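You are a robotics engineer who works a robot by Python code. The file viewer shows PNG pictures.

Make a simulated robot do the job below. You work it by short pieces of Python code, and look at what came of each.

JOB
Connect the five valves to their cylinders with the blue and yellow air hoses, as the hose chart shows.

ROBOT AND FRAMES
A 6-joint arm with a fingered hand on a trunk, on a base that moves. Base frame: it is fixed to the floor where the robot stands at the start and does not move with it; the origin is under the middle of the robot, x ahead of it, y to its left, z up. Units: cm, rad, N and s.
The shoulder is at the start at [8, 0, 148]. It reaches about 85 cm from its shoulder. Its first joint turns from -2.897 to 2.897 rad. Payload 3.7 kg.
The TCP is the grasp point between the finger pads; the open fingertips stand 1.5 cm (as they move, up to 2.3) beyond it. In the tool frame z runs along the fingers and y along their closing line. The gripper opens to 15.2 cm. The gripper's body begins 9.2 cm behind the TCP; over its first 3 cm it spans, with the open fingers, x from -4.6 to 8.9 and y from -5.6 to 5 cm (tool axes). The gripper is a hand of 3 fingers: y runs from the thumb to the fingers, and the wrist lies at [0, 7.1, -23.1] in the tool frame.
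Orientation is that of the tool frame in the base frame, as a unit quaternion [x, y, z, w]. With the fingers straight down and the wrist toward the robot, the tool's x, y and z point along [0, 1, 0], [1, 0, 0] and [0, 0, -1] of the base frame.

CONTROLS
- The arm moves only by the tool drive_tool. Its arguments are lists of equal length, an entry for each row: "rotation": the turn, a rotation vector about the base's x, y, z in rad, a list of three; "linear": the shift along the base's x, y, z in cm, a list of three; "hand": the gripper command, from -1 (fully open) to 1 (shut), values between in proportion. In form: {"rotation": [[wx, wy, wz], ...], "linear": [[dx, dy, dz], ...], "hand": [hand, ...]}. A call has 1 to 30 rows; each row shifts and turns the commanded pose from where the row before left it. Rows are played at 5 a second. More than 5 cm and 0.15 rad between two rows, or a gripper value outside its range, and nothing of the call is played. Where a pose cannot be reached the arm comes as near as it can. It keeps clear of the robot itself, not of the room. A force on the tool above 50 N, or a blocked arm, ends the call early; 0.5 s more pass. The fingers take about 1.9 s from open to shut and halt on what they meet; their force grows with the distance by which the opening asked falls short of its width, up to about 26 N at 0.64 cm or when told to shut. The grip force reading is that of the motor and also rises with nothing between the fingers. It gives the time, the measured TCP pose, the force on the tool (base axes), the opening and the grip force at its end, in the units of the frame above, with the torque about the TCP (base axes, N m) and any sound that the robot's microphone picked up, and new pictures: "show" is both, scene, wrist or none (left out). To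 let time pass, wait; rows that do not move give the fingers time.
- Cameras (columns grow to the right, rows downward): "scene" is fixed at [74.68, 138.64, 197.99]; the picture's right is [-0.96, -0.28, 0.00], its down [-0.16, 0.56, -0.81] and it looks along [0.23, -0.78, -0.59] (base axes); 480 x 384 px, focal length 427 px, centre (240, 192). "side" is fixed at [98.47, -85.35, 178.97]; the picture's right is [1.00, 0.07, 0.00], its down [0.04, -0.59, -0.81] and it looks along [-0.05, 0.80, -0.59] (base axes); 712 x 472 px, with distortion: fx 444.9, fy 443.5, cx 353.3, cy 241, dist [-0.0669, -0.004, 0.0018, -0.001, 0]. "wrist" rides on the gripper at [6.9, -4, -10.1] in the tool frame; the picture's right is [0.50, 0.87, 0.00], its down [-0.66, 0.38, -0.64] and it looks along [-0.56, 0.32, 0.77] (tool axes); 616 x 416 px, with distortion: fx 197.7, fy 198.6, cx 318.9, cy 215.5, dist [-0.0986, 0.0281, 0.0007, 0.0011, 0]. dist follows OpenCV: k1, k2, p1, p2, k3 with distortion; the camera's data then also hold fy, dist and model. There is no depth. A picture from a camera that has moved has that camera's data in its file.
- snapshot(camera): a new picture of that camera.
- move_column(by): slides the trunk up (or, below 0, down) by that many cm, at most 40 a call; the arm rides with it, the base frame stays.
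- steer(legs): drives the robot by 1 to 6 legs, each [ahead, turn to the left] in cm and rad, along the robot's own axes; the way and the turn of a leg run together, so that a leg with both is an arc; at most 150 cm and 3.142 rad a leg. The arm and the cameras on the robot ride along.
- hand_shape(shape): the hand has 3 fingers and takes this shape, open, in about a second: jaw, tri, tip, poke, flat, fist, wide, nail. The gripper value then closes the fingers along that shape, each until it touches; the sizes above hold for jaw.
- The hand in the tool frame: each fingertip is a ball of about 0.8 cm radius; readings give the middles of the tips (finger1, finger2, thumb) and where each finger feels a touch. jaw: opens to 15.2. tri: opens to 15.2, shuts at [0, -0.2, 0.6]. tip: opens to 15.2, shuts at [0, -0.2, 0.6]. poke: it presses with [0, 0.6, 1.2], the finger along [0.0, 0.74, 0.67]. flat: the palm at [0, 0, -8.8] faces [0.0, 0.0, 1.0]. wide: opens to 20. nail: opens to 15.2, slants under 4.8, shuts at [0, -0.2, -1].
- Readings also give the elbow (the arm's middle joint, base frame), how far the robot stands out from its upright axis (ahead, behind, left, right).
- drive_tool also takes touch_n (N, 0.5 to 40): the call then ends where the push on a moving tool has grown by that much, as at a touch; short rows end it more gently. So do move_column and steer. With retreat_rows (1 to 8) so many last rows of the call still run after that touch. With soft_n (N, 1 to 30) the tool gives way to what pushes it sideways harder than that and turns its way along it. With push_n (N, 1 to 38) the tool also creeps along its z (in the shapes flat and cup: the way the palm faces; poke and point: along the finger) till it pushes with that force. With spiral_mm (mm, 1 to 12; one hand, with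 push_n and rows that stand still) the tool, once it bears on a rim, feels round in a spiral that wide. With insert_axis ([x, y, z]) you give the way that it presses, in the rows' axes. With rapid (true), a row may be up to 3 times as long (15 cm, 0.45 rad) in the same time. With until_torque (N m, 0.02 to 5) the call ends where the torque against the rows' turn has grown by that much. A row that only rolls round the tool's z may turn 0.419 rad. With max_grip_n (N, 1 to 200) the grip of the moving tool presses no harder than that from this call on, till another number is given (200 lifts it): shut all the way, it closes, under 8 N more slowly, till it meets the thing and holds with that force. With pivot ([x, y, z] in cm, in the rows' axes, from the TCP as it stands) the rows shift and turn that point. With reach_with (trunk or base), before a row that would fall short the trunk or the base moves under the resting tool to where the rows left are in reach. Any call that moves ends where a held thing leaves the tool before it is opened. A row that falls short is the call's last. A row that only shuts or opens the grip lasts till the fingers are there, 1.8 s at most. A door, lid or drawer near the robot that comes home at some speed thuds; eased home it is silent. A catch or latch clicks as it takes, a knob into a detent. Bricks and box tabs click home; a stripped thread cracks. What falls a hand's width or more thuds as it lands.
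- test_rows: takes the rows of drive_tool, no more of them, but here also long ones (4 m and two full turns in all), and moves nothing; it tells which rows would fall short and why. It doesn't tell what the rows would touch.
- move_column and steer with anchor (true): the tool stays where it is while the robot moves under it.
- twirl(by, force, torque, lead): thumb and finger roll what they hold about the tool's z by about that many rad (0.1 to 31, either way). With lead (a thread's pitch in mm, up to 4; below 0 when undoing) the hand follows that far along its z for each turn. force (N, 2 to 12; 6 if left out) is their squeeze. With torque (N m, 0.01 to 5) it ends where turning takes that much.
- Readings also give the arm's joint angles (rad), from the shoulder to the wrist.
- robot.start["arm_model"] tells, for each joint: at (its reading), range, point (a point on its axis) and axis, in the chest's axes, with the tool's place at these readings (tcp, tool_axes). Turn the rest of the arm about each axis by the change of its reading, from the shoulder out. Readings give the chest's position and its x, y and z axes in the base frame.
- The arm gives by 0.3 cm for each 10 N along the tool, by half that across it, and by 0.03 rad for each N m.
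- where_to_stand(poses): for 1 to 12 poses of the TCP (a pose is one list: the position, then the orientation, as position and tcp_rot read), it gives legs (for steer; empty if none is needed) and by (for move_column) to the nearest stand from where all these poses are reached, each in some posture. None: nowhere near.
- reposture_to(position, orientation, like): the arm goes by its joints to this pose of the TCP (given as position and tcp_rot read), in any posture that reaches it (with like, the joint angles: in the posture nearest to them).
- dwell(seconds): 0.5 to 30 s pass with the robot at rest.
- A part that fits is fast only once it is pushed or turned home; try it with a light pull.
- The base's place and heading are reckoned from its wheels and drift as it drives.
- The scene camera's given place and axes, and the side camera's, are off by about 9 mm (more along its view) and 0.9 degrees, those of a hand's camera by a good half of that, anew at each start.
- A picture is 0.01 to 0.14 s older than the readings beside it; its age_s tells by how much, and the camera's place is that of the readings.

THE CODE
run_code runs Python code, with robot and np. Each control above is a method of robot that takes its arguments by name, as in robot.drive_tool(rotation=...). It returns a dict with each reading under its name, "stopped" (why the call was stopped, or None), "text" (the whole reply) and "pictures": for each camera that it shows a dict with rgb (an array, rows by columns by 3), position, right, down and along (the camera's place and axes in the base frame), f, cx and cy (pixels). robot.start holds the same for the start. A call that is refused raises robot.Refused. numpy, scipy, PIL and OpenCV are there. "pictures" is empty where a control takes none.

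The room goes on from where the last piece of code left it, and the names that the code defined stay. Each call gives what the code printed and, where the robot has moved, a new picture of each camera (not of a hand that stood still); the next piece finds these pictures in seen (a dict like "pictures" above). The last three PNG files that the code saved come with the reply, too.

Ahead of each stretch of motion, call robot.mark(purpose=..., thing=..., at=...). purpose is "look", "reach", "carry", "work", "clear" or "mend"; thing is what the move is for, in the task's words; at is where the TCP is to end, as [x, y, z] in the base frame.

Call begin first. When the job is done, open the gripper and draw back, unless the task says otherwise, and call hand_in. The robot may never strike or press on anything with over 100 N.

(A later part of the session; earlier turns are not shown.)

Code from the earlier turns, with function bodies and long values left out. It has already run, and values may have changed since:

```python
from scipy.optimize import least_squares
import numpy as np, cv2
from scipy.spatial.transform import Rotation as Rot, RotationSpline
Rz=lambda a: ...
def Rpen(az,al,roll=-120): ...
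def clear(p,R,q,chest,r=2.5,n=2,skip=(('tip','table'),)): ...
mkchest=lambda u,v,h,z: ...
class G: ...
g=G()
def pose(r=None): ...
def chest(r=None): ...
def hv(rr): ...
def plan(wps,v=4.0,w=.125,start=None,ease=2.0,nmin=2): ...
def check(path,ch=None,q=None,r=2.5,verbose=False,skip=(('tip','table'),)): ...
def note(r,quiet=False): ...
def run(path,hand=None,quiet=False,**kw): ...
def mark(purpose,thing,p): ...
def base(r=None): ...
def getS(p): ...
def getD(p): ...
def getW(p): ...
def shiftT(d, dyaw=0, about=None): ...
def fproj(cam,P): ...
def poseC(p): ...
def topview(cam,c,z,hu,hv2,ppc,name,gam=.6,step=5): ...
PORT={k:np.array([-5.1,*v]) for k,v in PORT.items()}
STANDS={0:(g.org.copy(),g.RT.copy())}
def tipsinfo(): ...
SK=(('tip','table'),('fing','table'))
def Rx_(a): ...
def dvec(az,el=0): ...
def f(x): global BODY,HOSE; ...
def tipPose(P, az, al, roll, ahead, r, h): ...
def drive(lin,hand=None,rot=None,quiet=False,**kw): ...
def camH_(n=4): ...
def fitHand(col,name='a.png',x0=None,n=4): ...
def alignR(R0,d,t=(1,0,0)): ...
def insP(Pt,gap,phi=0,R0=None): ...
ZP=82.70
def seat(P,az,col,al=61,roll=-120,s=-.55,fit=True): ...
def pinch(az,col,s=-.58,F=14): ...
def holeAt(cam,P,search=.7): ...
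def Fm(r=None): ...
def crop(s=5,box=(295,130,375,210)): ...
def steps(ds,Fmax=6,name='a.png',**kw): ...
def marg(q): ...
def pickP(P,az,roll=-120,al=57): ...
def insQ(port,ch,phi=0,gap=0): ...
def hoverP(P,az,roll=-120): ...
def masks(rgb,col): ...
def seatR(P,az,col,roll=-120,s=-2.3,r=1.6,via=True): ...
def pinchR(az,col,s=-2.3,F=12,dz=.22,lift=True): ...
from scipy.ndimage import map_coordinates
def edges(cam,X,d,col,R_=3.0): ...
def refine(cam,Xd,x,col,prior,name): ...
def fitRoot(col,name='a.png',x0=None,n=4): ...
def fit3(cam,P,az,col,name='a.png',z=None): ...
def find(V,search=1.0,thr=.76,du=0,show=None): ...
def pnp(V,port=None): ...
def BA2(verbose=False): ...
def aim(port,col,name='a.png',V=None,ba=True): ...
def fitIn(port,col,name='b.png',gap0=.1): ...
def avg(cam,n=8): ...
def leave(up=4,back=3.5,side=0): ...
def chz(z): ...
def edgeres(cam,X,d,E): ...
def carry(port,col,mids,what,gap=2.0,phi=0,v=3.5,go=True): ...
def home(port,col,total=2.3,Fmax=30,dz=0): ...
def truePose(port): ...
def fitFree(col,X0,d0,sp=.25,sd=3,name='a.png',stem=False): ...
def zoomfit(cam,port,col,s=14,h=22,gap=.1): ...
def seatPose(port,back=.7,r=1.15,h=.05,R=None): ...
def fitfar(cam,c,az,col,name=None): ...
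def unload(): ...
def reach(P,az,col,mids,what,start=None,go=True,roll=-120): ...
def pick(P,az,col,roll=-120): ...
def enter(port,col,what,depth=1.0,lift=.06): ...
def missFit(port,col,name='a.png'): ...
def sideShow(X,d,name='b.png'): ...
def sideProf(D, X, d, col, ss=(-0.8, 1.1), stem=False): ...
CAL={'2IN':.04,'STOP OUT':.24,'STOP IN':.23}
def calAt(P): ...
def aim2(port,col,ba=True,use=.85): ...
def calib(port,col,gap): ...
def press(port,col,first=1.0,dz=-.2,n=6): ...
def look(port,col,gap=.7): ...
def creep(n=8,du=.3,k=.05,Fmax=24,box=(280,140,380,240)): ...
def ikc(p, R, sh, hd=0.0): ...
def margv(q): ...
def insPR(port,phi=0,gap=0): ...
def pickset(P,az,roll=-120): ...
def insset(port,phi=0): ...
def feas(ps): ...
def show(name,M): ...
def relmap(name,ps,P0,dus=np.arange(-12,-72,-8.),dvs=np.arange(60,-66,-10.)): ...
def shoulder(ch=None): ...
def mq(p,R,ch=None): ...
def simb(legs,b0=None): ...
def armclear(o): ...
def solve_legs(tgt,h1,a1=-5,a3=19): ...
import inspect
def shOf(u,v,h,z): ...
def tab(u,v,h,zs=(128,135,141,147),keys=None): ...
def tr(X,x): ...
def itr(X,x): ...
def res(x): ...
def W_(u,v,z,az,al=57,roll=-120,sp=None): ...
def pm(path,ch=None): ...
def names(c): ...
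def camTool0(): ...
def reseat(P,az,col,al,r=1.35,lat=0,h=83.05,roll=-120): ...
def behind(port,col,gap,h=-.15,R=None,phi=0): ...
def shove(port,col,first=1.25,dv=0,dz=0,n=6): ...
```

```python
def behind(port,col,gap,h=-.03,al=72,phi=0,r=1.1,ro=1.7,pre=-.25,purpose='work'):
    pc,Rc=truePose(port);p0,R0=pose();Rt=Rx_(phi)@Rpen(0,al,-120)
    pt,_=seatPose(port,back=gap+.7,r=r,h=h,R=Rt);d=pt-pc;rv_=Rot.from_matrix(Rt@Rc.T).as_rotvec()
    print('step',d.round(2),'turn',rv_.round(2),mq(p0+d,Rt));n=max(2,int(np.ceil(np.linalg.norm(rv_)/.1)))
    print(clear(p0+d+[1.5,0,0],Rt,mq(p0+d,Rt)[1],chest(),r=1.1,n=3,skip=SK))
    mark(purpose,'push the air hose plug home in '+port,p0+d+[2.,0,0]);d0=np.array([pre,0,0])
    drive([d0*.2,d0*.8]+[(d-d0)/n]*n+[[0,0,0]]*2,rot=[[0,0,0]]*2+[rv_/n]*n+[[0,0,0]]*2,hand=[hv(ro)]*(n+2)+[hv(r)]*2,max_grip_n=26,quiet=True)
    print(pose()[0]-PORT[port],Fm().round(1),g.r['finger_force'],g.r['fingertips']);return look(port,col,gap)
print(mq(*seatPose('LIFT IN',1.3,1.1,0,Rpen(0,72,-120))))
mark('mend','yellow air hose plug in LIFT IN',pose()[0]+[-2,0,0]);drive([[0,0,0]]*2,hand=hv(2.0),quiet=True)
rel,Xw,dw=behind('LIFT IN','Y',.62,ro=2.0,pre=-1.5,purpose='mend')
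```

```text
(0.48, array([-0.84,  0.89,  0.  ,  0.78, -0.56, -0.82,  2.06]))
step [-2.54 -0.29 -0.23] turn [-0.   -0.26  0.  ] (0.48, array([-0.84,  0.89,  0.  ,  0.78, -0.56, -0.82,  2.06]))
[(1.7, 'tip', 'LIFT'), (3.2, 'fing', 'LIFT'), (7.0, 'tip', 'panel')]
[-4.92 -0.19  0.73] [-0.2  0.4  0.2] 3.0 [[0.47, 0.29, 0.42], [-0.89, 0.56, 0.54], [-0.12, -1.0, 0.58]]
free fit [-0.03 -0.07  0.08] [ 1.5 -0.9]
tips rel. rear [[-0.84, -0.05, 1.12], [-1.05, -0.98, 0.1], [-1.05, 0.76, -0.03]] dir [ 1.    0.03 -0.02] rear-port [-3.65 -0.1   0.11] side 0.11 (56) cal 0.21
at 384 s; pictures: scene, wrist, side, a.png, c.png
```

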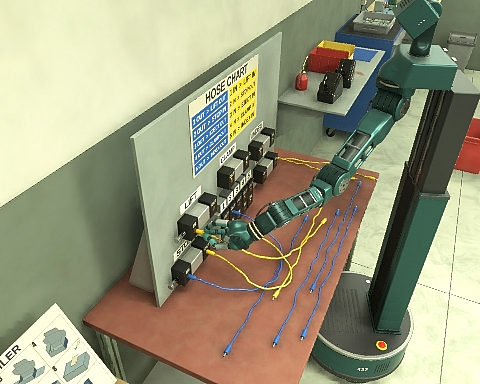

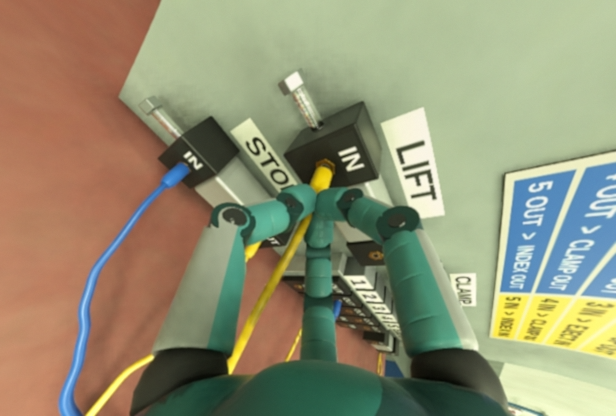

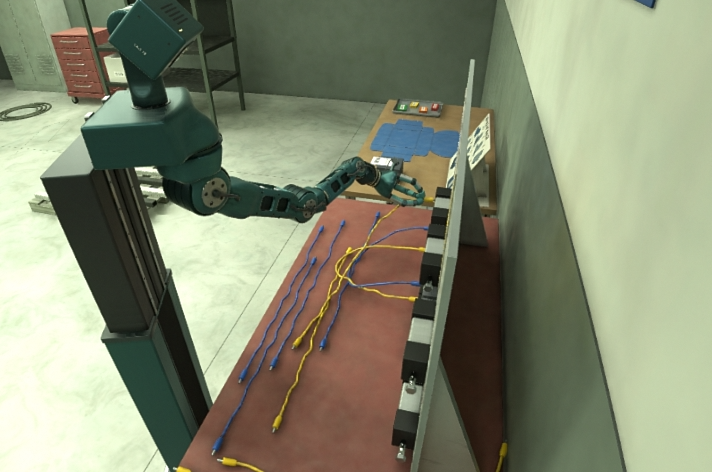

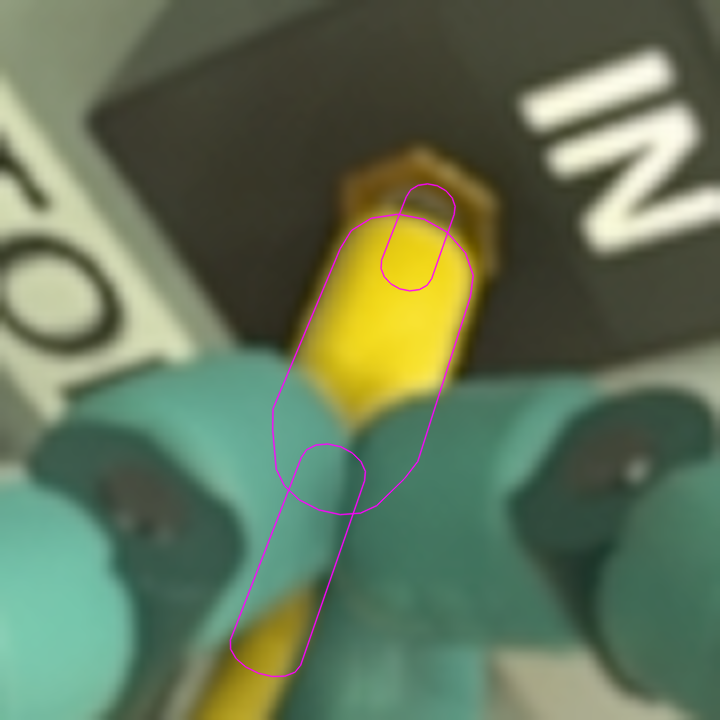

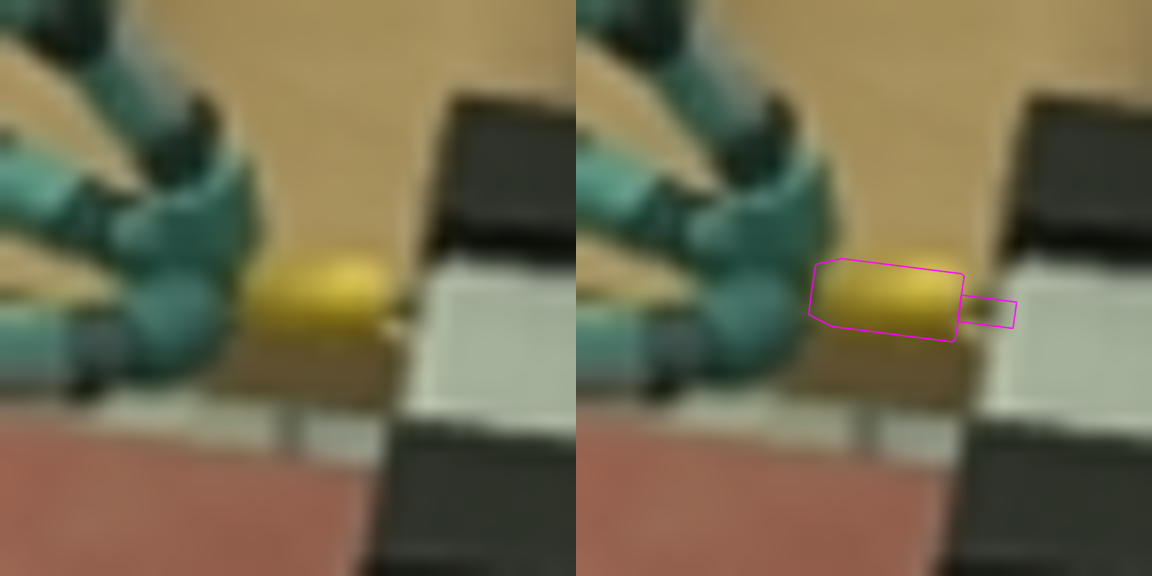

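```python
shove('LIFT IN','Y',first=.9,dv=.05,dz=-.05,n=5)
```

```text
[ -9.55  33.45 105.55] [-8.1  0.7  0.1] 4.5 [[0.73, 0.45, 0.5], [-0.97, 0.59, 0.56], [-0.12, -1.0, 0.58]] [False, False, True] None None
[ -9.5   33.6  105.63] [-11.6   0.2  -0.3] 0.3 [[0.92, 0.45, 0.44], [-0.97, 0.59, 0.56], [-0.12, -1.0, 0.58]] [False, True, True] None None
[ -9.37  33.71 105.56] [-14.7   0.8   0.1] 4.1 [[0.83, 0.44, 0.51], [-0.97, 0.59, 0.56], [0.03, -0.97, 0.51]] [False, True, True] None None
[ -9.27  33.64 105.63] [-17.8   0.7   0.2] 4.5 [[0.61, 0.31, 0.42], [-0.97, 0.59, 0.56], [0.03, -0.93, 0.47]] [False, True, True] None None
[ -8.75  33.73 105.62] [-16.6   1.3   0.5] 2.9 [[0.58, 0.33, 0.32], [-1.06, 0.57, 0.51], [-0.02, -0.97, 0.49]] [False, True, True] snap None
front gap -0.09 [ 0.06 -0.03] [-0.3  0.6] 1
side offset in hole 0.19 (45), predicted 0.21
LATCHED LIFT IN ['2IN', '2OUT', 'LIFT IN', 'STOP IN', 'STOP OUT']
at 389 s; pictures: scene, wrist, side, a.png, b.png
```

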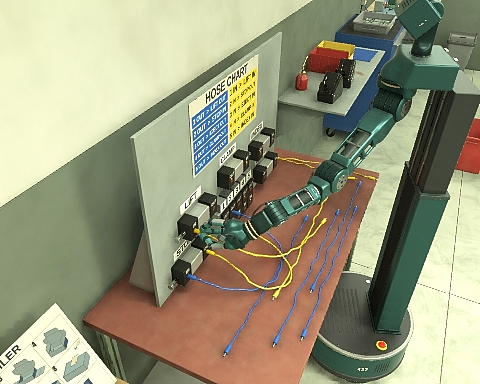

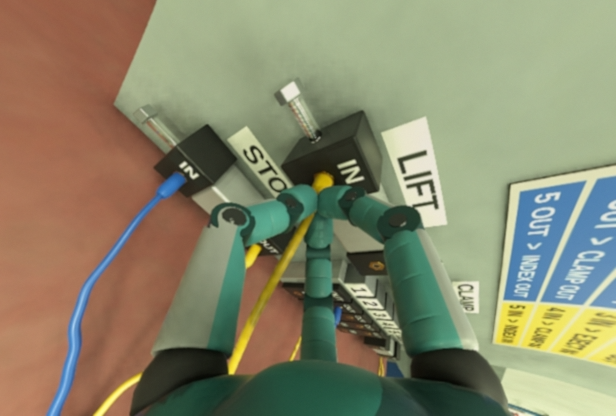

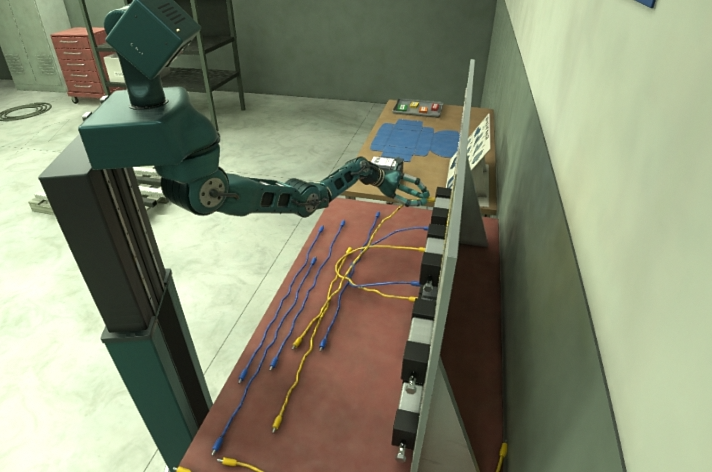

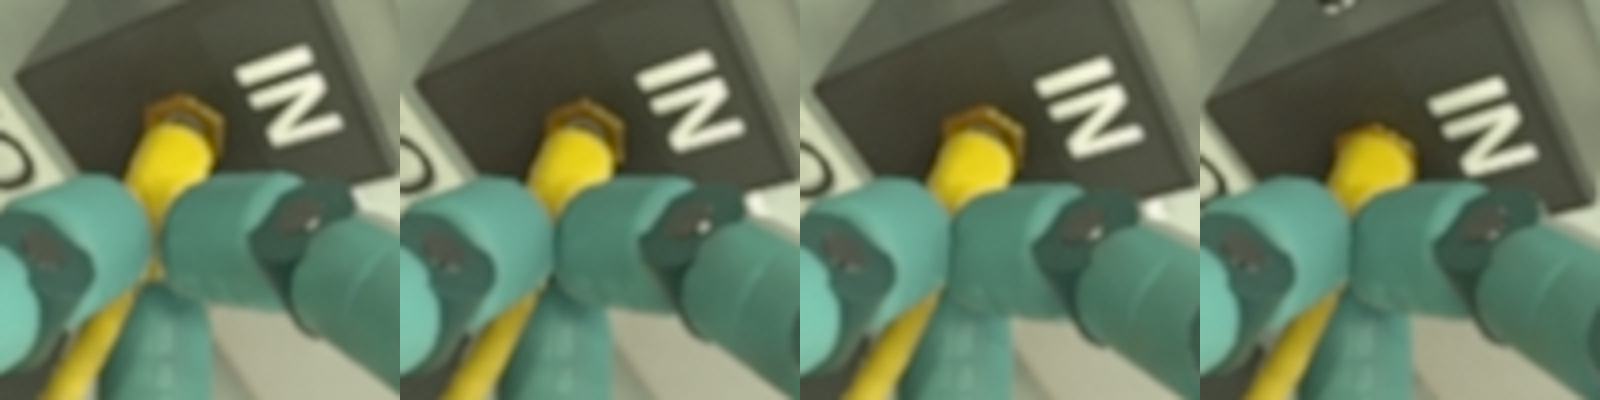

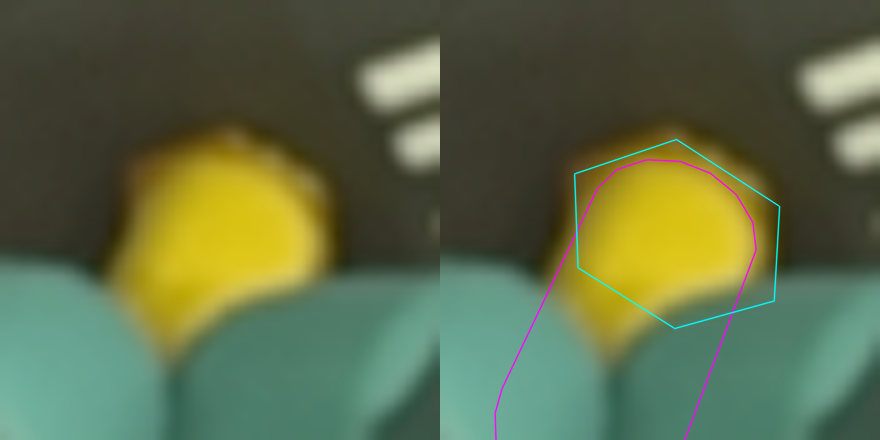

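```python
D=getD(avg('side',12));topview(D,[-33,-12],82.5,18,34,18,'a.png')
PR,aR=fitfar(D,[-34.5,-14.5],-100,'Y')
for z in (135.3,141,147):
    ch=mkchest(*base()[:2],np.degrees(base()[2]),z);print(z,mq(*pickP(PR,aR),ch),mq(*pickP(PR,aR,al=48),ch),mq(*hoverP(PR,aR),ch))
```

```text
far fit [-36.35 -15.58] az -102
135.3 (0.04, array([-0.78,  0.06,  0.  ,  1.56, -0.77, -1.96, -2.79])) (0.08, array([-0.76, -0.02,  0.  ,  1.75, -0.72, -1.92, -2.77])) (-0.04, array([-0.8 ,  0.16,  0.  ,  1.56, -0.79, -2.04, -2.85]))
141 (0.21, array([-0.78,  0.1 ,  0.  ,  1.3 , -0.72, -1.79, -2.63])) (0.25, array([-0.76, -0.01,  0.  ,  1.52, -0.68, -1.75, -2.62])) (0.12, array([-0.8 ,  0.17,  0.  ,  1.32, -0.73, -1.88, -2.68]))
147 (0.39, array([-0.78,  0.2 ,  0.  ,  0.91, -0.7 , -1.57, -2.44])) (0.37, array([-0.76,  0.05,  0.  ,  1.21, -0.67, -1.56, -2.47])) (0.33, array([-0.8 ,  0.25,  0.  ,  0.97, -0.69, -1.67, -2.5 ]))
at 389 s; pictures: a.png
```

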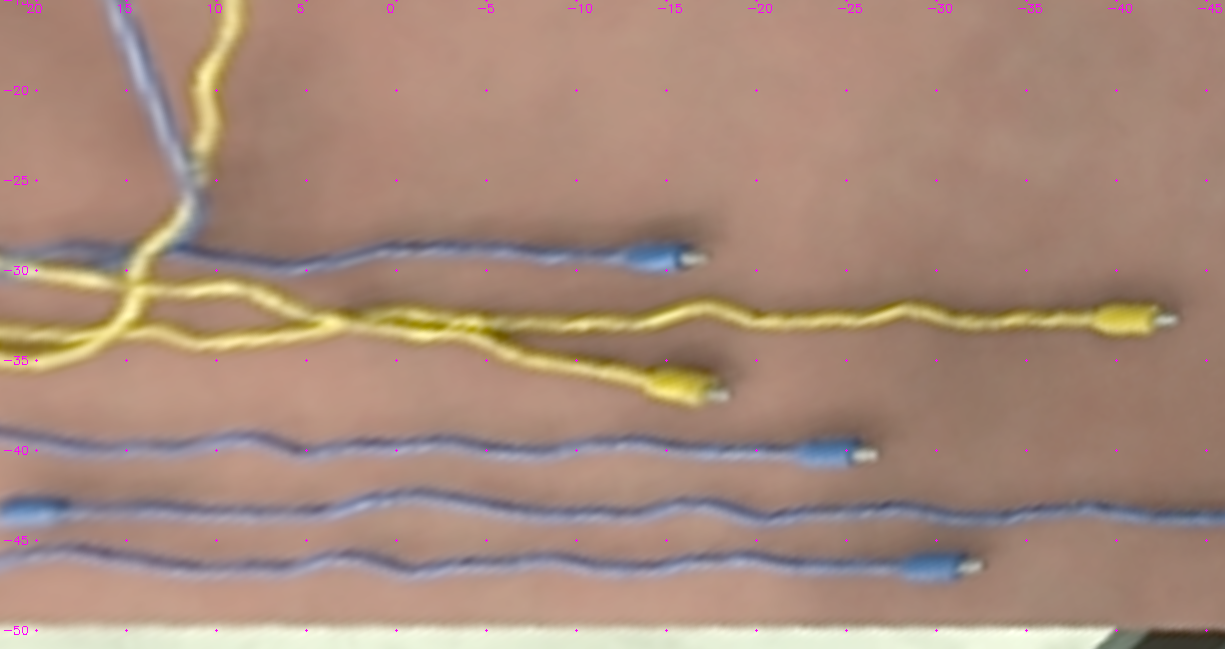

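```python
print([ (j.get('range')) for j in robot.start['arm_model']['joints']] if 'joints' in robot.start['arm_model'] else robot.start['arm_model'])
def marg2(q):
    q=q.copy();q[...,6]=np.where(q[...,6]<-1.5,q[...,6]+2*np.pi,q[...,6]);return margv(q)
dvs=np.arange(-60,61,8);ZS=np.arange(112,148,2.5)
def mapv(p,R,sus=(-51,-58,-64,-72),dvs=dvs,lab=''):
    print(lab,'shoulder v:',' '.join('%12d'%(d) for d in dvs))
    for su in sus:
        out=[]
        for dv in dvs:
            sh=np.c_[np.full(len(ZS),su),np.full(len(ZS),dv),ZS];q=ikc(p,R,sh,0.);m=marg2(q);i=m.argmax()
            out.append('%4.2f/%3d/%3d'%(m[i],ZS[i],-np.degrees(q[i,0])) if m[i]>.1 else ' '*11+'-')
        print('%4d'%su,' '*(len(lab)+7),' '.join(out))
mapv(*pickP([-38,0],-90,al=50),dvs=np.arange(-8,65,8),lab='R');mapv(*pickP([-38,0],90,al=50),dvs=np.arange(-64,9,8),lab='L')
for k,z in (('low',86.1),('high',105)):
    for al in (50,72): mapv(*seatPose('3IN',1,1.1,z-86.1,Rpen(0,al,-120)),dvs=np.arange(-45,46,10),lab=k+str(al),sus=(-51,-64))
```

```text
{'at': [-0.44855, 0.67352, 0.0, 0.71122, 0.31433, -2.0101, 0.49096], 'range': [[-2.86234, 2.86234], [-1.15192, 2.16421], [0.0, 0.0], [0.03491, 2.56563], [-2.86234, 2.86234], [-2.00713, 0.95993], [-3.00197, 3.00197]], 'point': [[8.0, -0.01, 9.83], [8.0, -0.01, 0.01], [13.75, 2.76, -8.0], [29.65, 10.41, -24.48], [36.48, 13.7, -29.47], [52.24, 21.28, -32.77], [47.75, 21.3, -38.14]], 'axis': [[0.0, 0.0001, -1.0], [0.4336, -0.9011, -0.0001], [0.0, 0.0, 0.0], [0.4336, -0.9011, -0.0001], [0.8855, 0.4262, -0.1849], [0.3608, -0.8817, -0.3039], [-0.6414, 0.002, -0.7672]], 'slides': [False, False, False, False, False, False, False], 'tcp': [45.21, 21.33, -55.84], 'tool_axes': [[0.001, 1.0, 0.0017], [1.0, -0.001, 0.0019], [0.0019, 0.0017, -1.0]]}
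R shoulder v:           -8            0            8           16           24           32           40           48           56           64
 -51                     -            -            - 0.21/132/ 13 0.53/139/-42 0.66/139/-64 0.82/139/-72 0.89/137/-77 0.92/137/-79 0.81/129/-81
 -58                     -            - 0.16/127/ 34 0.33/132/  6 0.62/139/-24 0.67/139/-45 0.80/137/-58 0.91/134/-65 0.89/134/-70 0.84/127/-73
 -64                     - 0.17/124/ 41 0.26/124/ 25 0.38/132/  4 0.62/137/-17 0.75/137/-35 0.82/134/-48 0.90/132/-56 0.88/132/-62 0.79/122/-66
 -72          0.15/122/ 42 0.22/124/ 32 0.35/124/ 19 0.46/127/  3 0.61/129/-12 0.78/132/-27 0.91/132/-38 0.91/129/-47 0.90/127/-53 0.74/114/-58
L shoulder v:          -64          -56          -48          -40          -32          -24          -16           -8            0            8
 -51          0.57/129/ 67 0.61/139/ 63 0.67/144/ 57 0.60/147/ 49 0.45/147/ 36 0.27/147/ 18            -            -            -            -
 -58          0.44/124/ 60 0.49/134/ 55 0.55/142/ 49 0.55/147/ 40 0.38/147/ 28 0.23/147/ 13            -            -            -            -
 -64          0.37/119/ 55 0.45/132/ 50 0.48/139/ 43 0.47/144/ 34 0.40/147/ 24 0.25/147/ 11 0.15/147/ -2 0.10/147/-16 0.15/147/-28 0.15/144/-38
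 -72                     - 0.27/122/ 43 0.31/132/ 37 0.31/139/ 29 0.31/142/ 19 0.29/144/  8 0.20/144/ -2 0.19/144/-13 0.11/142/-23            -
low50 shoulder v:          -45          -35          -25          -15           -5            5           15           25           35           45
 -51              0.87/129/ 56 0.89/134/ 48 0.88/137/ 36 0.85/142/ 19 0.91/147/ -2 0.70/147/-23 0.55/147/-38 0.45/147/-50 0.27/137/-57            -
 -64              0.73/114/ 45 0.87/127/ 36 0.91/134/ 25 0.90/139/ 12 0.88/142/ -1 0.74/142/-15 0.58/139/-28 0.44/134/-38 0.23/124/-46            -
low72 shoulder v:          -45          -35          -25          -15           -5            5           15           25           35           45
 -51              0.88/117/ 62 0.80/124/ 55 0.63/129/ 43 0.59/132/ 23 0.72/137/ -2 0.91/144/-28 0.68/144/-46 0.53/142/-56 0.36/134/-63 0.19/122/-68
 -64              0.86/112/ 49 0.89/117/ 41 0.85/122/ 29 0.80/127/ 15 0.90/129/ -1 0.91/137/-18 0.74/137/-32 0.58/132/-43 0.38/122/-50            -
high50 shoulder v:          -45          -35          -25          -15           -5            5           15           25           35           45
 -51               0.87/147/ 56 0.73/147/ 48 0.60/147/ 36 0.44/147/ 19 0.35/147/ -2 0.16/147/-23            -            -            - 0.13/142/-63
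 -64               0.72/132/ 45 0.89/147/ 36 0.73/147/ 25 0.59/147/ 12 0.45/147/ -1 0.33/147/-15 0.25/147/-28 0.24/147/-38 0.26/142/-46            -
high72 shoulder v:          -45          -35          -25          -15           -5            5           15           25           35           45
 -51               0.87/137/ 62 0.78/142/ 55 0.67/147/ 43 0.51/147/ 23 0.47/147/ -2 0.54/147/-28 0.32/147/-46 0.20/147/-56 0.19/147/-63 0.17/139/-68
 -64               0.90/129/ 49 0.91/134/ 41 0.83/139/ 29 0.82/144/ 15 0.85/147/ -1 0.73/147/-18 0.57/147/-32 0.49/147/-43 0.41/142/-50            -
at 389 s; pictures: none, as the robot has not moved
```

```python
def mst(p,R,b,z):
    q=ikc(np.array(p,float),R,shOf(b[0],b[1],b[2],z),np.radians(b[2]));return round(float(min(marg2(q),2.13-abs(q[0])+.1)),2)
def rail(v): return (-72+(13-v)*np.tan(np.radians(15)),v,-75)
def pP(k,al): return seatPose(k,1,1.1,0,Rpen(0,al,-120))
J={'Y1R':pickP(PR,aR,al=50),'Y1Rh':(pickP(PR,aR,al=50)[0]+[0,3,4],pickP(PR,aR,al=50)[1]),'1IN50':pP('1IN',50),'1IN72':pP('1IN',72),'B4R':pickP([-29.3,-14.6],-90,al=50),'drag':W_(-29,-62,86,-90,50),'B4L':pickP([-28,4],90,al=50),'LO50':pP('LIFT OUT',50),'LO72':pP('LIFT OUT',72),'1OUT':pP('1OUT',50),'1OUT72':pP('1OUT',72)}
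for v in (16,13,5,-5,-13):
    print(np.round(rail(v),1),shOf(*rail(v),0)[:2].round(1))
    for z in (124,130,136,142): print('   ',z,{k:mst(*a[:2],rail(v),z) for k,a in J.items()})
b=base();tgt=rail(13)
def ends(x): 
    u,v,h=b
    for a,t in [(x[0],x[1]),(x[2],np.radians(-75)-b[2]-x[1])]:
        for i in range(20): u+=a/20*np.cos(h+t/40);v+=a/20*np.sin(h+t/40);h+=t/20
    return [u-tgt[0],v-tgt[1],(np.radians(-75)-b[2]-x[1])*30]
s=least_squares(ends,[-6,-1.6,-35]);legs=[(s.x[0],s.x[1]),(s.x[2],np.radians(-75)-b[2]-s.x[1])];print(legs);o=simb(legs);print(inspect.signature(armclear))
```

```text
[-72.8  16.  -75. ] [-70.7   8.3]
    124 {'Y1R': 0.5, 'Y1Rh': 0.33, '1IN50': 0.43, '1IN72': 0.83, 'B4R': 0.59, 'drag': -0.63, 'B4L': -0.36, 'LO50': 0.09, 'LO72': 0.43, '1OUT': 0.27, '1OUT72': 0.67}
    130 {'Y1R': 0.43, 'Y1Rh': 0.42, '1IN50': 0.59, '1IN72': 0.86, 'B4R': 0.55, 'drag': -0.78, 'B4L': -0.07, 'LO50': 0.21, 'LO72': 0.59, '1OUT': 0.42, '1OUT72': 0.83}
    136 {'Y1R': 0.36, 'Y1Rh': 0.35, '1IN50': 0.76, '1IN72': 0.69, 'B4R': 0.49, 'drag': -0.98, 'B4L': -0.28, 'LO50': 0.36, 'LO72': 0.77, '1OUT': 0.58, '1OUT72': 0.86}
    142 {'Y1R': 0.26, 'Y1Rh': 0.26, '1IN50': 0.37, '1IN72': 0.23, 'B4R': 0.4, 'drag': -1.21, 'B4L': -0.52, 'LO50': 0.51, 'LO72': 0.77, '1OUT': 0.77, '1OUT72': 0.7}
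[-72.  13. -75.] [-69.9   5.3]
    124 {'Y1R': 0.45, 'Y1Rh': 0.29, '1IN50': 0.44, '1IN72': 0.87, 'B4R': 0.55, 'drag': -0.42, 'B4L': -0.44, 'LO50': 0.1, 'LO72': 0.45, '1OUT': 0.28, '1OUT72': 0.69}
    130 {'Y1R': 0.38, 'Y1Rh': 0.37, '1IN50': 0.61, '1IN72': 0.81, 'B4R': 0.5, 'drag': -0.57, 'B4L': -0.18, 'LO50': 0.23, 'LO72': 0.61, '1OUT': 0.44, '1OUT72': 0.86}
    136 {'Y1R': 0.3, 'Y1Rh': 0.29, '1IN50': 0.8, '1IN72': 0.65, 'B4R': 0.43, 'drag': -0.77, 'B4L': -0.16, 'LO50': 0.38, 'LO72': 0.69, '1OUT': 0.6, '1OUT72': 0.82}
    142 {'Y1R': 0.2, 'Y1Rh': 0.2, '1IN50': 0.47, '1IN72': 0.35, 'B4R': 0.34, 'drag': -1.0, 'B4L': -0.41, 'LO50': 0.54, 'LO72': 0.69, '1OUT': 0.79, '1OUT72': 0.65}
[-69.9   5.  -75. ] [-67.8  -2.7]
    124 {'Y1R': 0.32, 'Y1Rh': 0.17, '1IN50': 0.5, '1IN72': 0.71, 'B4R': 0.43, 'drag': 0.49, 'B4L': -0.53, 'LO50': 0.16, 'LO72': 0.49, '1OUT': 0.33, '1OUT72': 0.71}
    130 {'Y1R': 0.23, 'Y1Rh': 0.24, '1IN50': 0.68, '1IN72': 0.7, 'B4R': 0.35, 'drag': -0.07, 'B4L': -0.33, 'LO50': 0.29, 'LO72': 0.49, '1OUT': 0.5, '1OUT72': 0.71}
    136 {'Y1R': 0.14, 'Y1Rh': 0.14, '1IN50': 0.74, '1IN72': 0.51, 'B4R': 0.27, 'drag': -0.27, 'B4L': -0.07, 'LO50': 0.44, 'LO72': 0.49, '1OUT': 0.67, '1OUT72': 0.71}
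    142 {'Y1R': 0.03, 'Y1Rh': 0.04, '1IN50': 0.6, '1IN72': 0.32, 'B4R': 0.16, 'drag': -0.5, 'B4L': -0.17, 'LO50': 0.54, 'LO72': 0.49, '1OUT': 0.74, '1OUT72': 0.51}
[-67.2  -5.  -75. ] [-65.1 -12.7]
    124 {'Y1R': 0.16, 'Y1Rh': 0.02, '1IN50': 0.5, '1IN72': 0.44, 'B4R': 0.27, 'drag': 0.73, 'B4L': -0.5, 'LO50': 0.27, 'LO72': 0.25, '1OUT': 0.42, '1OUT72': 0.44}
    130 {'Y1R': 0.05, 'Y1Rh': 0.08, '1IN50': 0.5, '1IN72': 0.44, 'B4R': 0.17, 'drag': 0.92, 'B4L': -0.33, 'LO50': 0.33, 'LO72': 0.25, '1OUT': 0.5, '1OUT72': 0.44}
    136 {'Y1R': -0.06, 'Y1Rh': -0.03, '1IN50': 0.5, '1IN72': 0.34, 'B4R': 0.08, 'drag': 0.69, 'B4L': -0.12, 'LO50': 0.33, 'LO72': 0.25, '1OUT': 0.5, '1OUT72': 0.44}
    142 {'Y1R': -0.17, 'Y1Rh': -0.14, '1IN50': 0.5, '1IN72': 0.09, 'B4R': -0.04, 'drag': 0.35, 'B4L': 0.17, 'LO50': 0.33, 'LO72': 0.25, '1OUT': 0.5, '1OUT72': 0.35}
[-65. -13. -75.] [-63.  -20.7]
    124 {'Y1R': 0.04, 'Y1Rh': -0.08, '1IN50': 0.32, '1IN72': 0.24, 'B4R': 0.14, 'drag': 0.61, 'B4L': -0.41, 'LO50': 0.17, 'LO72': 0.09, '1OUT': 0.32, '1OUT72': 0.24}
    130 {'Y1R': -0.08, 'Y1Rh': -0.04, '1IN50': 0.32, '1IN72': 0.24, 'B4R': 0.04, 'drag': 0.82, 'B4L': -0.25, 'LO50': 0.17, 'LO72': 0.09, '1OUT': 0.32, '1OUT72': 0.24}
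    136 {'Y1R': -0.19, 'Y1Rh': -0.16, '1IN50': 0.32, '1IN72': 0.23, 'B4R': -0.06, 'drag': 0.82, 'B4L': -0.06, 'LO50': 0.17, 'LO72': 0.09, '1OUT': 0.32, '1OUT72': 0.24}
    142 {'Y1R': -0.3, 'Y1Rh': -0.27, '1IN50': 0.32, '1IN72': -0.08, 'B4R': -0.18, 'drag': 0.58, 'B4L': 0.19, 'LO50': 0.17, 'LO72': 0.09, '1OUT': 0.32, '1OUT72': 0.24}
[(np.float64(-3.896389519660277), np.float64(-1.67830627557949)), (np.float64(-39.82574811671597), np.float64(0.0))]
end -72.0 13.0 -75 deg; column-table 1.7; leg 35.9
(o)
at 389 s; pictures: none, as the robot has not moved
```

```python
def solve2(tgt,a0):
    b=base()
    def ends(x):
        u,v,h=b
        for a,t in [(a0,x[0]),(x[1],np.radians(tgt[2])-b[2]-x[0])]:
            for i in range(20): u+=a/20*np.cos(h+t/40);v+=a/20*np.sin(h+t/40);h+=t/20
        return [u-tgt[0],v-tgt[1]]
    x=least_squares(ends,[-1.6,-35]).x;return [(a0,x[0]),(x[1],np.radians(tgt[2])-b[2]-x[0])]
legs=solve2(rail(13),-8.5);print(legs);o=simb(legs)
def rebase(p,R,b1,b0):
    # pose (p,R) at base b1 -> same arm posture at base b0 (headings in rad)
    Rr=Rz(b0[2]-b1[2]);return Rr@(p-[b1[0],b1[1],0])+[b0[0],b0[1],0],Rr@R
bA=np.array([*rail(13)[:2],np.radians(-75)])
pT,RT_=rebase(np.array([-30,-13,99.]),Rpen(-85,48,-120),bA,base());print(pT,mq(pT,RT_))
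p0,R0=pose();path=plan(unload()+[(p0+[-8,-4,3.5],Rpen(0,60,-120)),(pT,RT_)],w=.135);pm(path);check(path,r=1.7,skip=SK)
```

```text
[(-8.5, np.float64(-1.8173140380202728)), (np.float64(-36.95333084563703), np.float64(0.13900776244078283))]
end -72.0 13.0 -75 deg; column-table 3.9; leg 35.9
[-37.27  17.51  99.  ] (0.41, array([-1.18,  0.21,  0.  ,  2.07, -0.23, -1.59,  2.06]))
margins [0.37, 0.38, 0.41, 0.49, 0.62, 0.74, 0.66, 0.55, 0.45, 0.39, 0.35, 0.34, 0.36, 0.4, 0.41]
rows 14 ikerr 0.01 dq 0.25 jmargin 0.35 q_end [-1.19  0.21  0.    2.07 -0.23 -1.59  2.06] [(1.6, 'tip', 'LIFT', 0), (3.0, 'fing', 'LIFT', 0), (6.9, 'tip', 'panel', 0)]
at 389 s; pictures: none, as the robot has not moved
```

```python
mark('clear','yellow air hose in LIFT IN',pT);run(path,hand=hv(1.6),max_grip_n=12);print(armclear(o))
```

```text
t 393.2 stop None p [-36.2   17.38  99.  ] F [-0.83  1.28  0.  ] w 1.58 gf 0.1 {"joints allow a turn about the tool's z of": [0.873, -0.524], 'stops so far': 1}
   off target [ 1.07 -0.13 -0.  ] ang 0.005
arm clearance 3.9 end TCP [-29.78 -15.66  98.93]
None
at 393 s; pictures: scene, wrist, side
```

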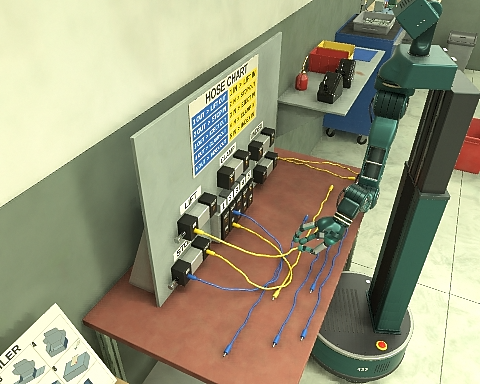

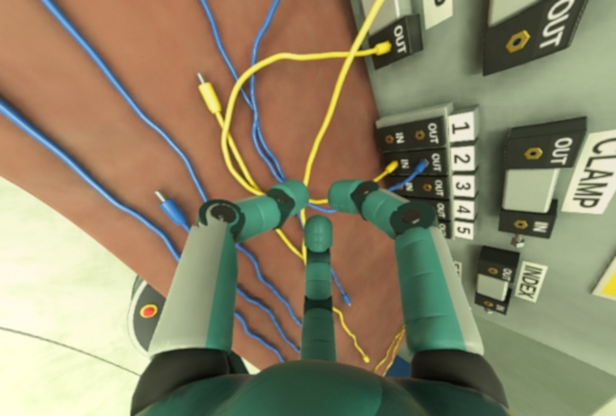

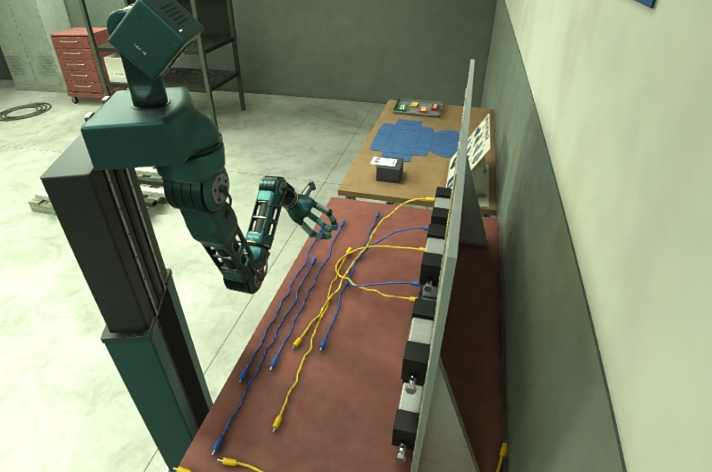

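```python
mark('reach','other plug of the yellow air hose, for valve 1 IN',pickP(PR,aR)[0])
r=robot.steer(legs=[[float(a),float(b)] for a,b in legs]);note(r);print(base(),pose()[0])
def newstand():
    g.stand=max(STANDS)+1;STANDS[g.stand]=(g.org.copy(),g.RT.copy())
newstand()
cam=getW(avg('wrist',4));topview(cam,[-30,-15],82.5,22,36,14,'a.png');D=getD(avg('side',12));topview(D,[-30,-15],82.5,22,36,14,'b.png')
```

```text
t 400.4 stop None p [-29.4  -15.51  98.97] F [ 0.32 -0.66 -0.2 ] w 1.58 gf 0.0 {'stops so far': 1}
[-69.7   13.15  -1.36] [-29.4  -15.51  98.97]
at 400 s; pictures: scene, wrist, side, a.png, b.png
```

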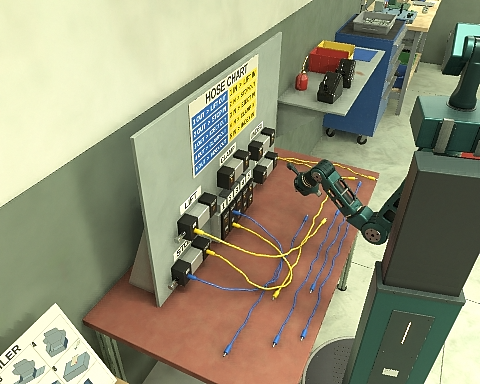

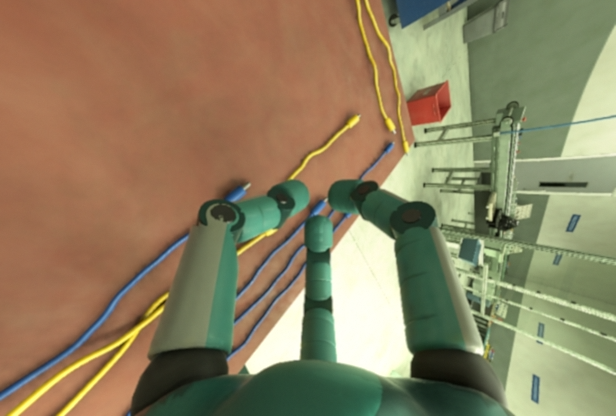

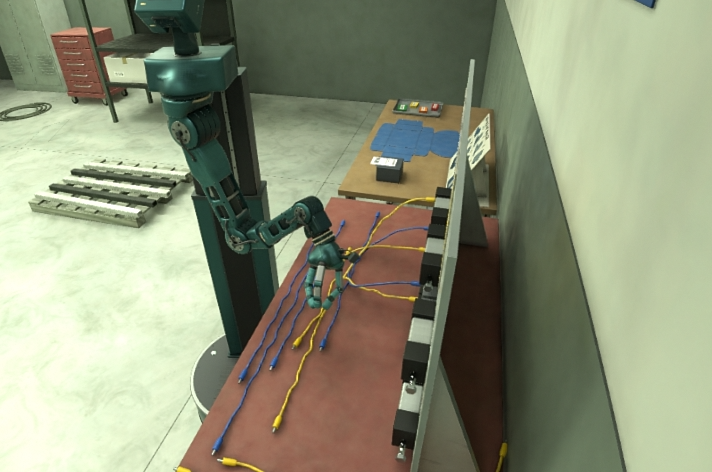

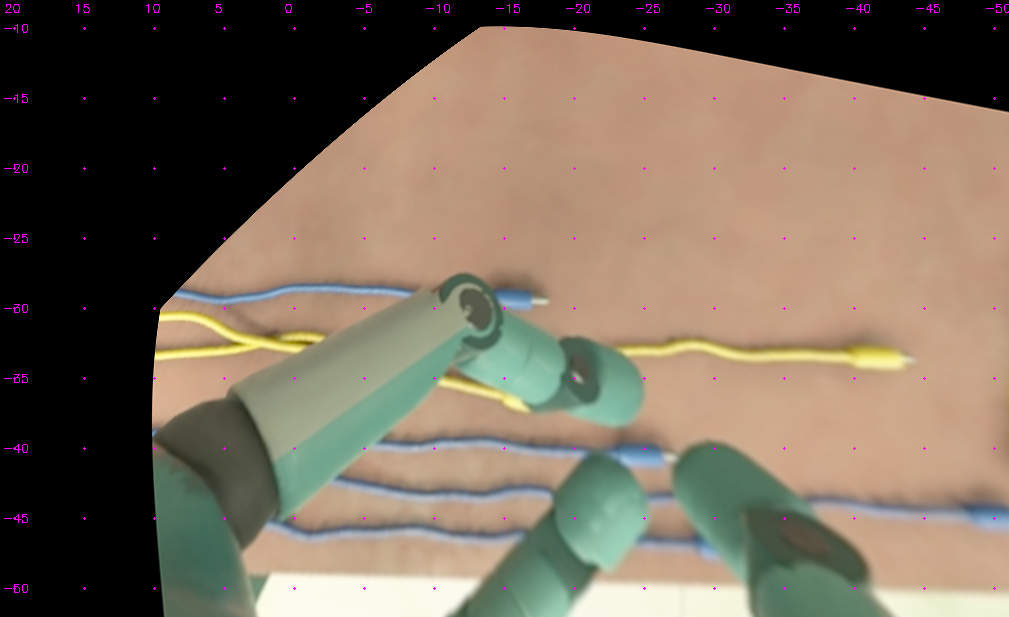

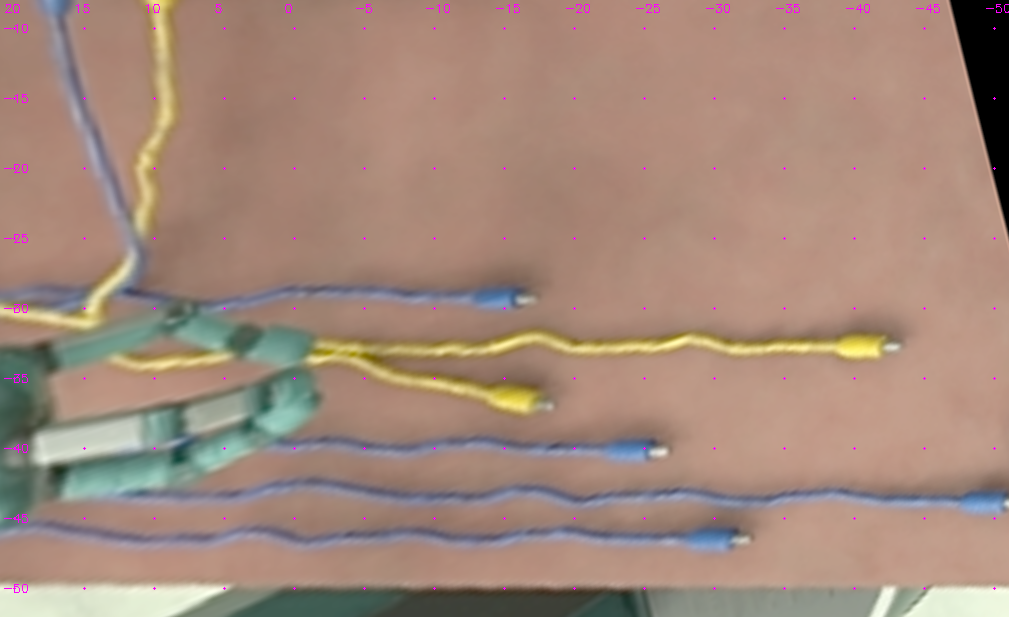

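```python
from scipy.ndimage import gaussian_filter
from scipy.optimize import minimize
def regH(c=(-36,-20),hu=14,hw=30,apply=True,side='side'):
    Wc=getW(avg('wrist',4));Dc=getD(avg('side',10)) if side=='side' else getS(avg('scene',10))
    def samp(cam,X):
        M=[masks(cam['rgb'],k)[0] for k in 'YB'];uv=fproj(cam,X.reshape(-1,3));d=X.reshape(-1,3)-cam['position'];ok=(d@cam['along']>.42*np.linalg.norm(d,axis=1))
        return [(map_coordinates(m.astype(float),[uv[:,1],uv[:,0]],order=1,cval=0)*ok).reshape(X.shape[:2]) for m in M]
    uu,vv=np.meshgrid(np.arange(-hu,hu,.15),np.arange(-hw,hw,.15),indexing='ij');X=np.stack([uu+c[0],vv+c[1],0*uu+82.4],-1)
    A=samp(Wc,X);B=samp(Dc,X);x=np.zeros(3)
    idx=[np.nonzero(a>.3) for a in A]
    def sc(x,Bs):
        t=0
        for a,b,i in zip(A,Bs,idx):
            u,v=uu[i],vv[i];u2=u*np.cos(x[2]/30)-v*np.sin(x[2]/30)+x[0];v2=u*np.sin(x[2]/30)+v*np.cos(x[2]/30)+x[1]
            t+=(a[i]*map_coordinates(b,[(u2+hu)/.15,(v2+hw)/.15],order=1)).sum()
        return -t
    for sg in (6,3,1.5):
        Bs=[gaussian_filter(b,sg) for b in B];x=minimize(sc,x,args=(Bs,),method='Nelder-Mead',options=dict(initial_simplex=np.vstack([x,x+np.eye(3)*sg*.12]),xatol=.01,fatol=.05)).x
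    print('shift',x[:2].round(2),'yaw %.2f deg'%np.degrees(x[2]/30),'score %.2f'%(-sc(x,B)/sum(a[i].sum() for a,i in zip(A,idx))))
    if apply: shiftT(x[:2],x[2]/30,c);STANDS[g.stand]=(g.org.copy(),g.RT.copy());print(base(),pose()[0])
    return x
regH(apply=False)
```

```text
shift [0.14 0.98] yaw 1.64 deg score 0.34
at 400 s; pictures: none, as the robot has not moved
```

```python
regH();g.al=50
def hoverP(P,az,roll=-120):
    p,R=tipPose([P[0],P[1],ZP],az,g.al,roll,-2.35,1.6,82.93);return p-4*R[:,2]+[0,0,.6],R
def pickP(P,az,roll=-120,al=None): return tipPose([P[0],P[1],ZP],az,al or g.al,roll,-2.35,1.4,82.93)
def tipcheck(P,az,col):
    W=avg('wrist',3);cam=getW(W);P,az=fit3(cam,P,az,col,'b.png');pc,Rc=poseC(W);t=pc+np.array(g.r['fingertips'])@Rc.T;m=(t[1]+t[2])/2-P
    g.off=(m@dvec(az),m@dvec(az+90));g.th=t[1:,2];print('pinch s %.2f lat %.2f h'%g.off,t[1:,2]);return P,az
def seatR(P,az,col,roll=-120,s=-2.38,r=1.55,via=True):
    pa,Ra=tipPose(P,az,g.al,roll,s,r,83.0)
    path=plan(([(pa-1.0*Ra[:,2]+[0,0,.8],Ra,1.6)] if via else [])+[(pa,Ra,.9)]);check(path,r=r,skip=SK);assert g.ok
    run(path,hand=hv(r),quiet=True)
    drive([[0,0,0]]*2,push_n=2.5,insert_axis=[0,0,-1],quiet=True);tipsinfo();return tipcheck(P,az,col)
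def pick(P,az,col,roll=-120):
    P,az=seatR(P,az,col,roll);tc=[t for t in (g.r.get('touch') or []) if t is not None];knuckle=any(t[2]<-.3 for t in tc)
    if abs(g.off[1])<.5 and abs(g.off[0]+2.35)<.7 and g.th.max()<(83.0 if knuckle else 83.2): pinchR(az,col,s=-2.38,dz=.18);print(g.plug,g.rms);return True
    print('NOT PINCHED');g.P,g.az=P,az;return False
def test(path):
    pm(path);return g.pm>.04
def pm(path,ch=None):
    P=np.array(path[0]);R=np.array(path[1]);q=ikc(P,R,shoulder(ch),base()[2]);m=np.minimum(margv(q),2.2-abs(q[:,0]));j=np.abs(np.diff(q,axis=0)).max()
    print('margin min %.2f at %d/%d, end %.2f, largest joint step %.2f, q1 %.2f..%.2f'%(m.min(),m.argmin(),len(m)-1,m[-1],j,q[:,0].min(),q[:,0].max()));g.pm=m[1:].min() if j<.6 else -1;return g.pm
PR,aR=fitfar(getD(avg('side',10)),PR,aR,'Y')
P1,az1=reach(PR,aR,'Y',[],'other plug of the yellow air hose, for valve 1 IN',start=[])
```

```text
shift [0.14 0.98] yaw 1.65 deg score 0.35
[-70.5   13.14  -1.33] [-29.39 -14.35  98.97]
far fit [-36.37 -15.56] az -102
rows 8 ikerr 0.01 dq 0.10 jmargin 0.42 q_end [-1.36  0.03  0.    1.8  -0.54 -1.32  2.58] [(8.4, 'palm', 'table', 8), (13.5, 'cam', 'table', 8), (13.6, 'flange', 'table', 8)]
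margin min 0.29 at 8/8, end 0.29, largest joint step 0.10, q1 -1.35..-1.17
pick q (array([-1.26,  0.01,  0.  ,  1.7 , -0.52, -1.17,  2.56]), [(5.2, 'palm', 'table'), (10.3, 'cam', 'table')])
t 402.4 stop None p [-35.   -10.35  87.15] F [-0.32  0.55 -0.6 ] w 1.58 gf 0.1 {"joints allow a turn about the tool's z of": [0.349, -1.222], 'stops so far': 1}
   off target [ 0.24 -0.03  0.04] ang 0.005
fit3 [-36.44 -15.44  82.7 ] az -102.3 rms 0.35 [74, 14, 5]
at 402 s; pictures: scene, wrist, side, a.png
```

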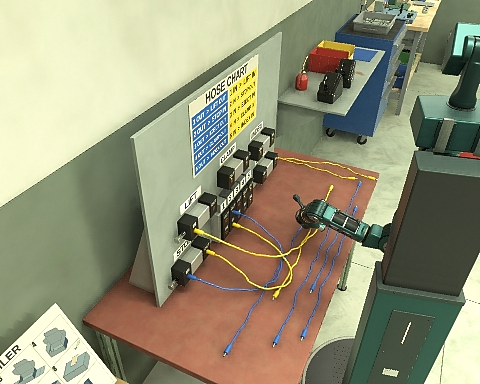

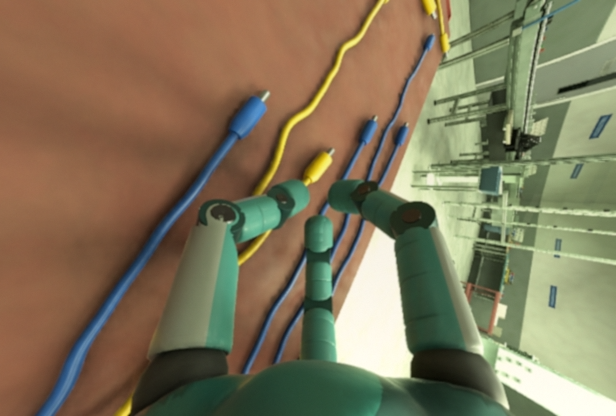

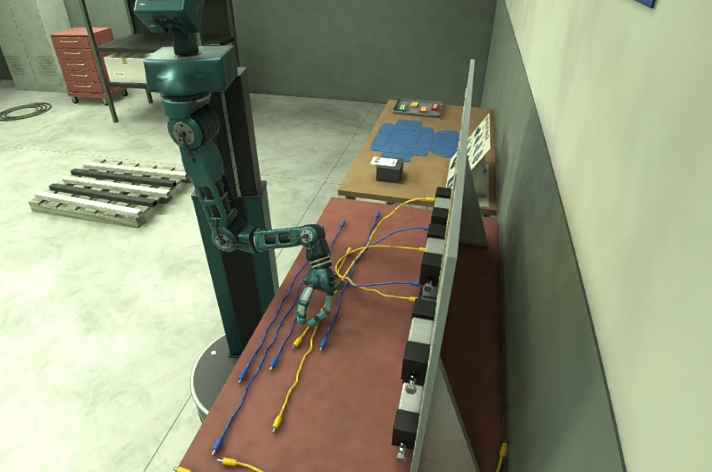

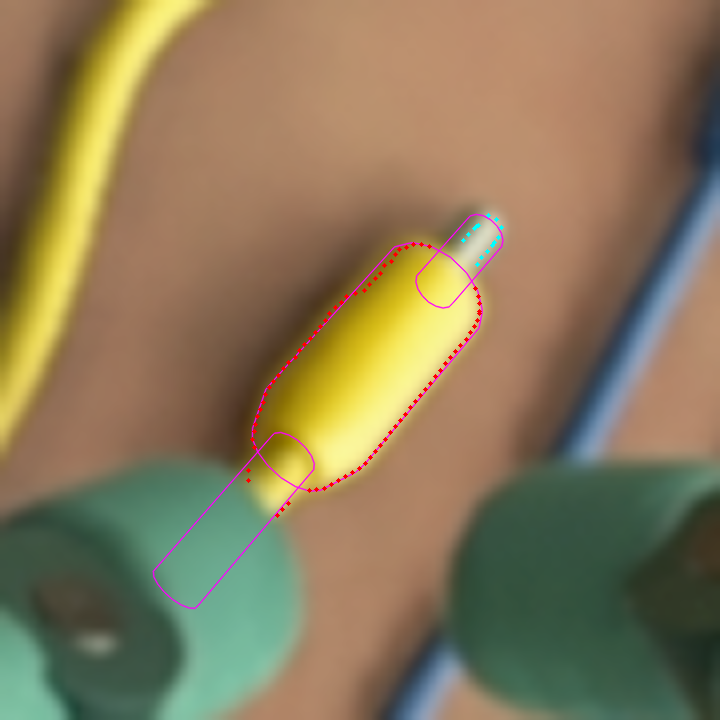

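```python
okp=pick(P1,az1,'Y')
```

```text
rows 6 ikerr 0.01 dq 0.04 jmargin 0.42 q_end [-1.26  0.    0.    1.72 -0.52 -1.18  2.56] [(5.3, 'palm', 'table', 6), (10.4, 'cam', 'table', 6), (10.5, 'flange', 'table', 6)]
   r [1.59 1.64 1.62] z [0.61 0.59 0.57] touch [None, None, [-0.54, -1.7, 1.59]]
fit3 [-36.23 -15.23  82.7 ] az -102.3 rms 0.42 [60, 20, 21]
pinch s -1.99 lat -0.14 h [82.91 82.92]
t 405.9 stop None p [-35.7  -12.85  83.87] F [-0.18  0.88  4.4 ] w 0.0 gf 5.0 {'mean force': [0.77, 0.47, 4.59], 'touch': [[0.34, 0.2, 1.38], None, None], "joints allow a turn about the tool's z of": [0.175, -1.396], 'stops so far': 1}
[[0.64, 0.38, 0.57], [-0.84, 0.59, 0.63], [-0.07, -1.01, 0.68]] [84.08 83.13 83.  ]
t 406.9 stop None p [-35.75 -12.99  84.71] F [ 0.26 -0.25  0.5 ] w 0.0 gf 4.9 {"joints allow a turn about the tool's z of": [0.349, -1.396], 'stops so far': 1}
[[0.56, 0.22, 0.55], [-0.84, 0.59, 0.63], [-0.07, -1.01, 0.68]]
root: ahead 0.89 lat -0.05 up -0.22 yaw 0.4 pitch 5.5 rms 0.34 [51, 17, 5] tip [2.01 1.24 4.75]
(array([0.59, 0.44, 2.7 ]), array([0.54, 0.3 , 0.78])) 0.3437255293134202
at 407 s; pictures: scene, wrist, side, b.png, a.png
```

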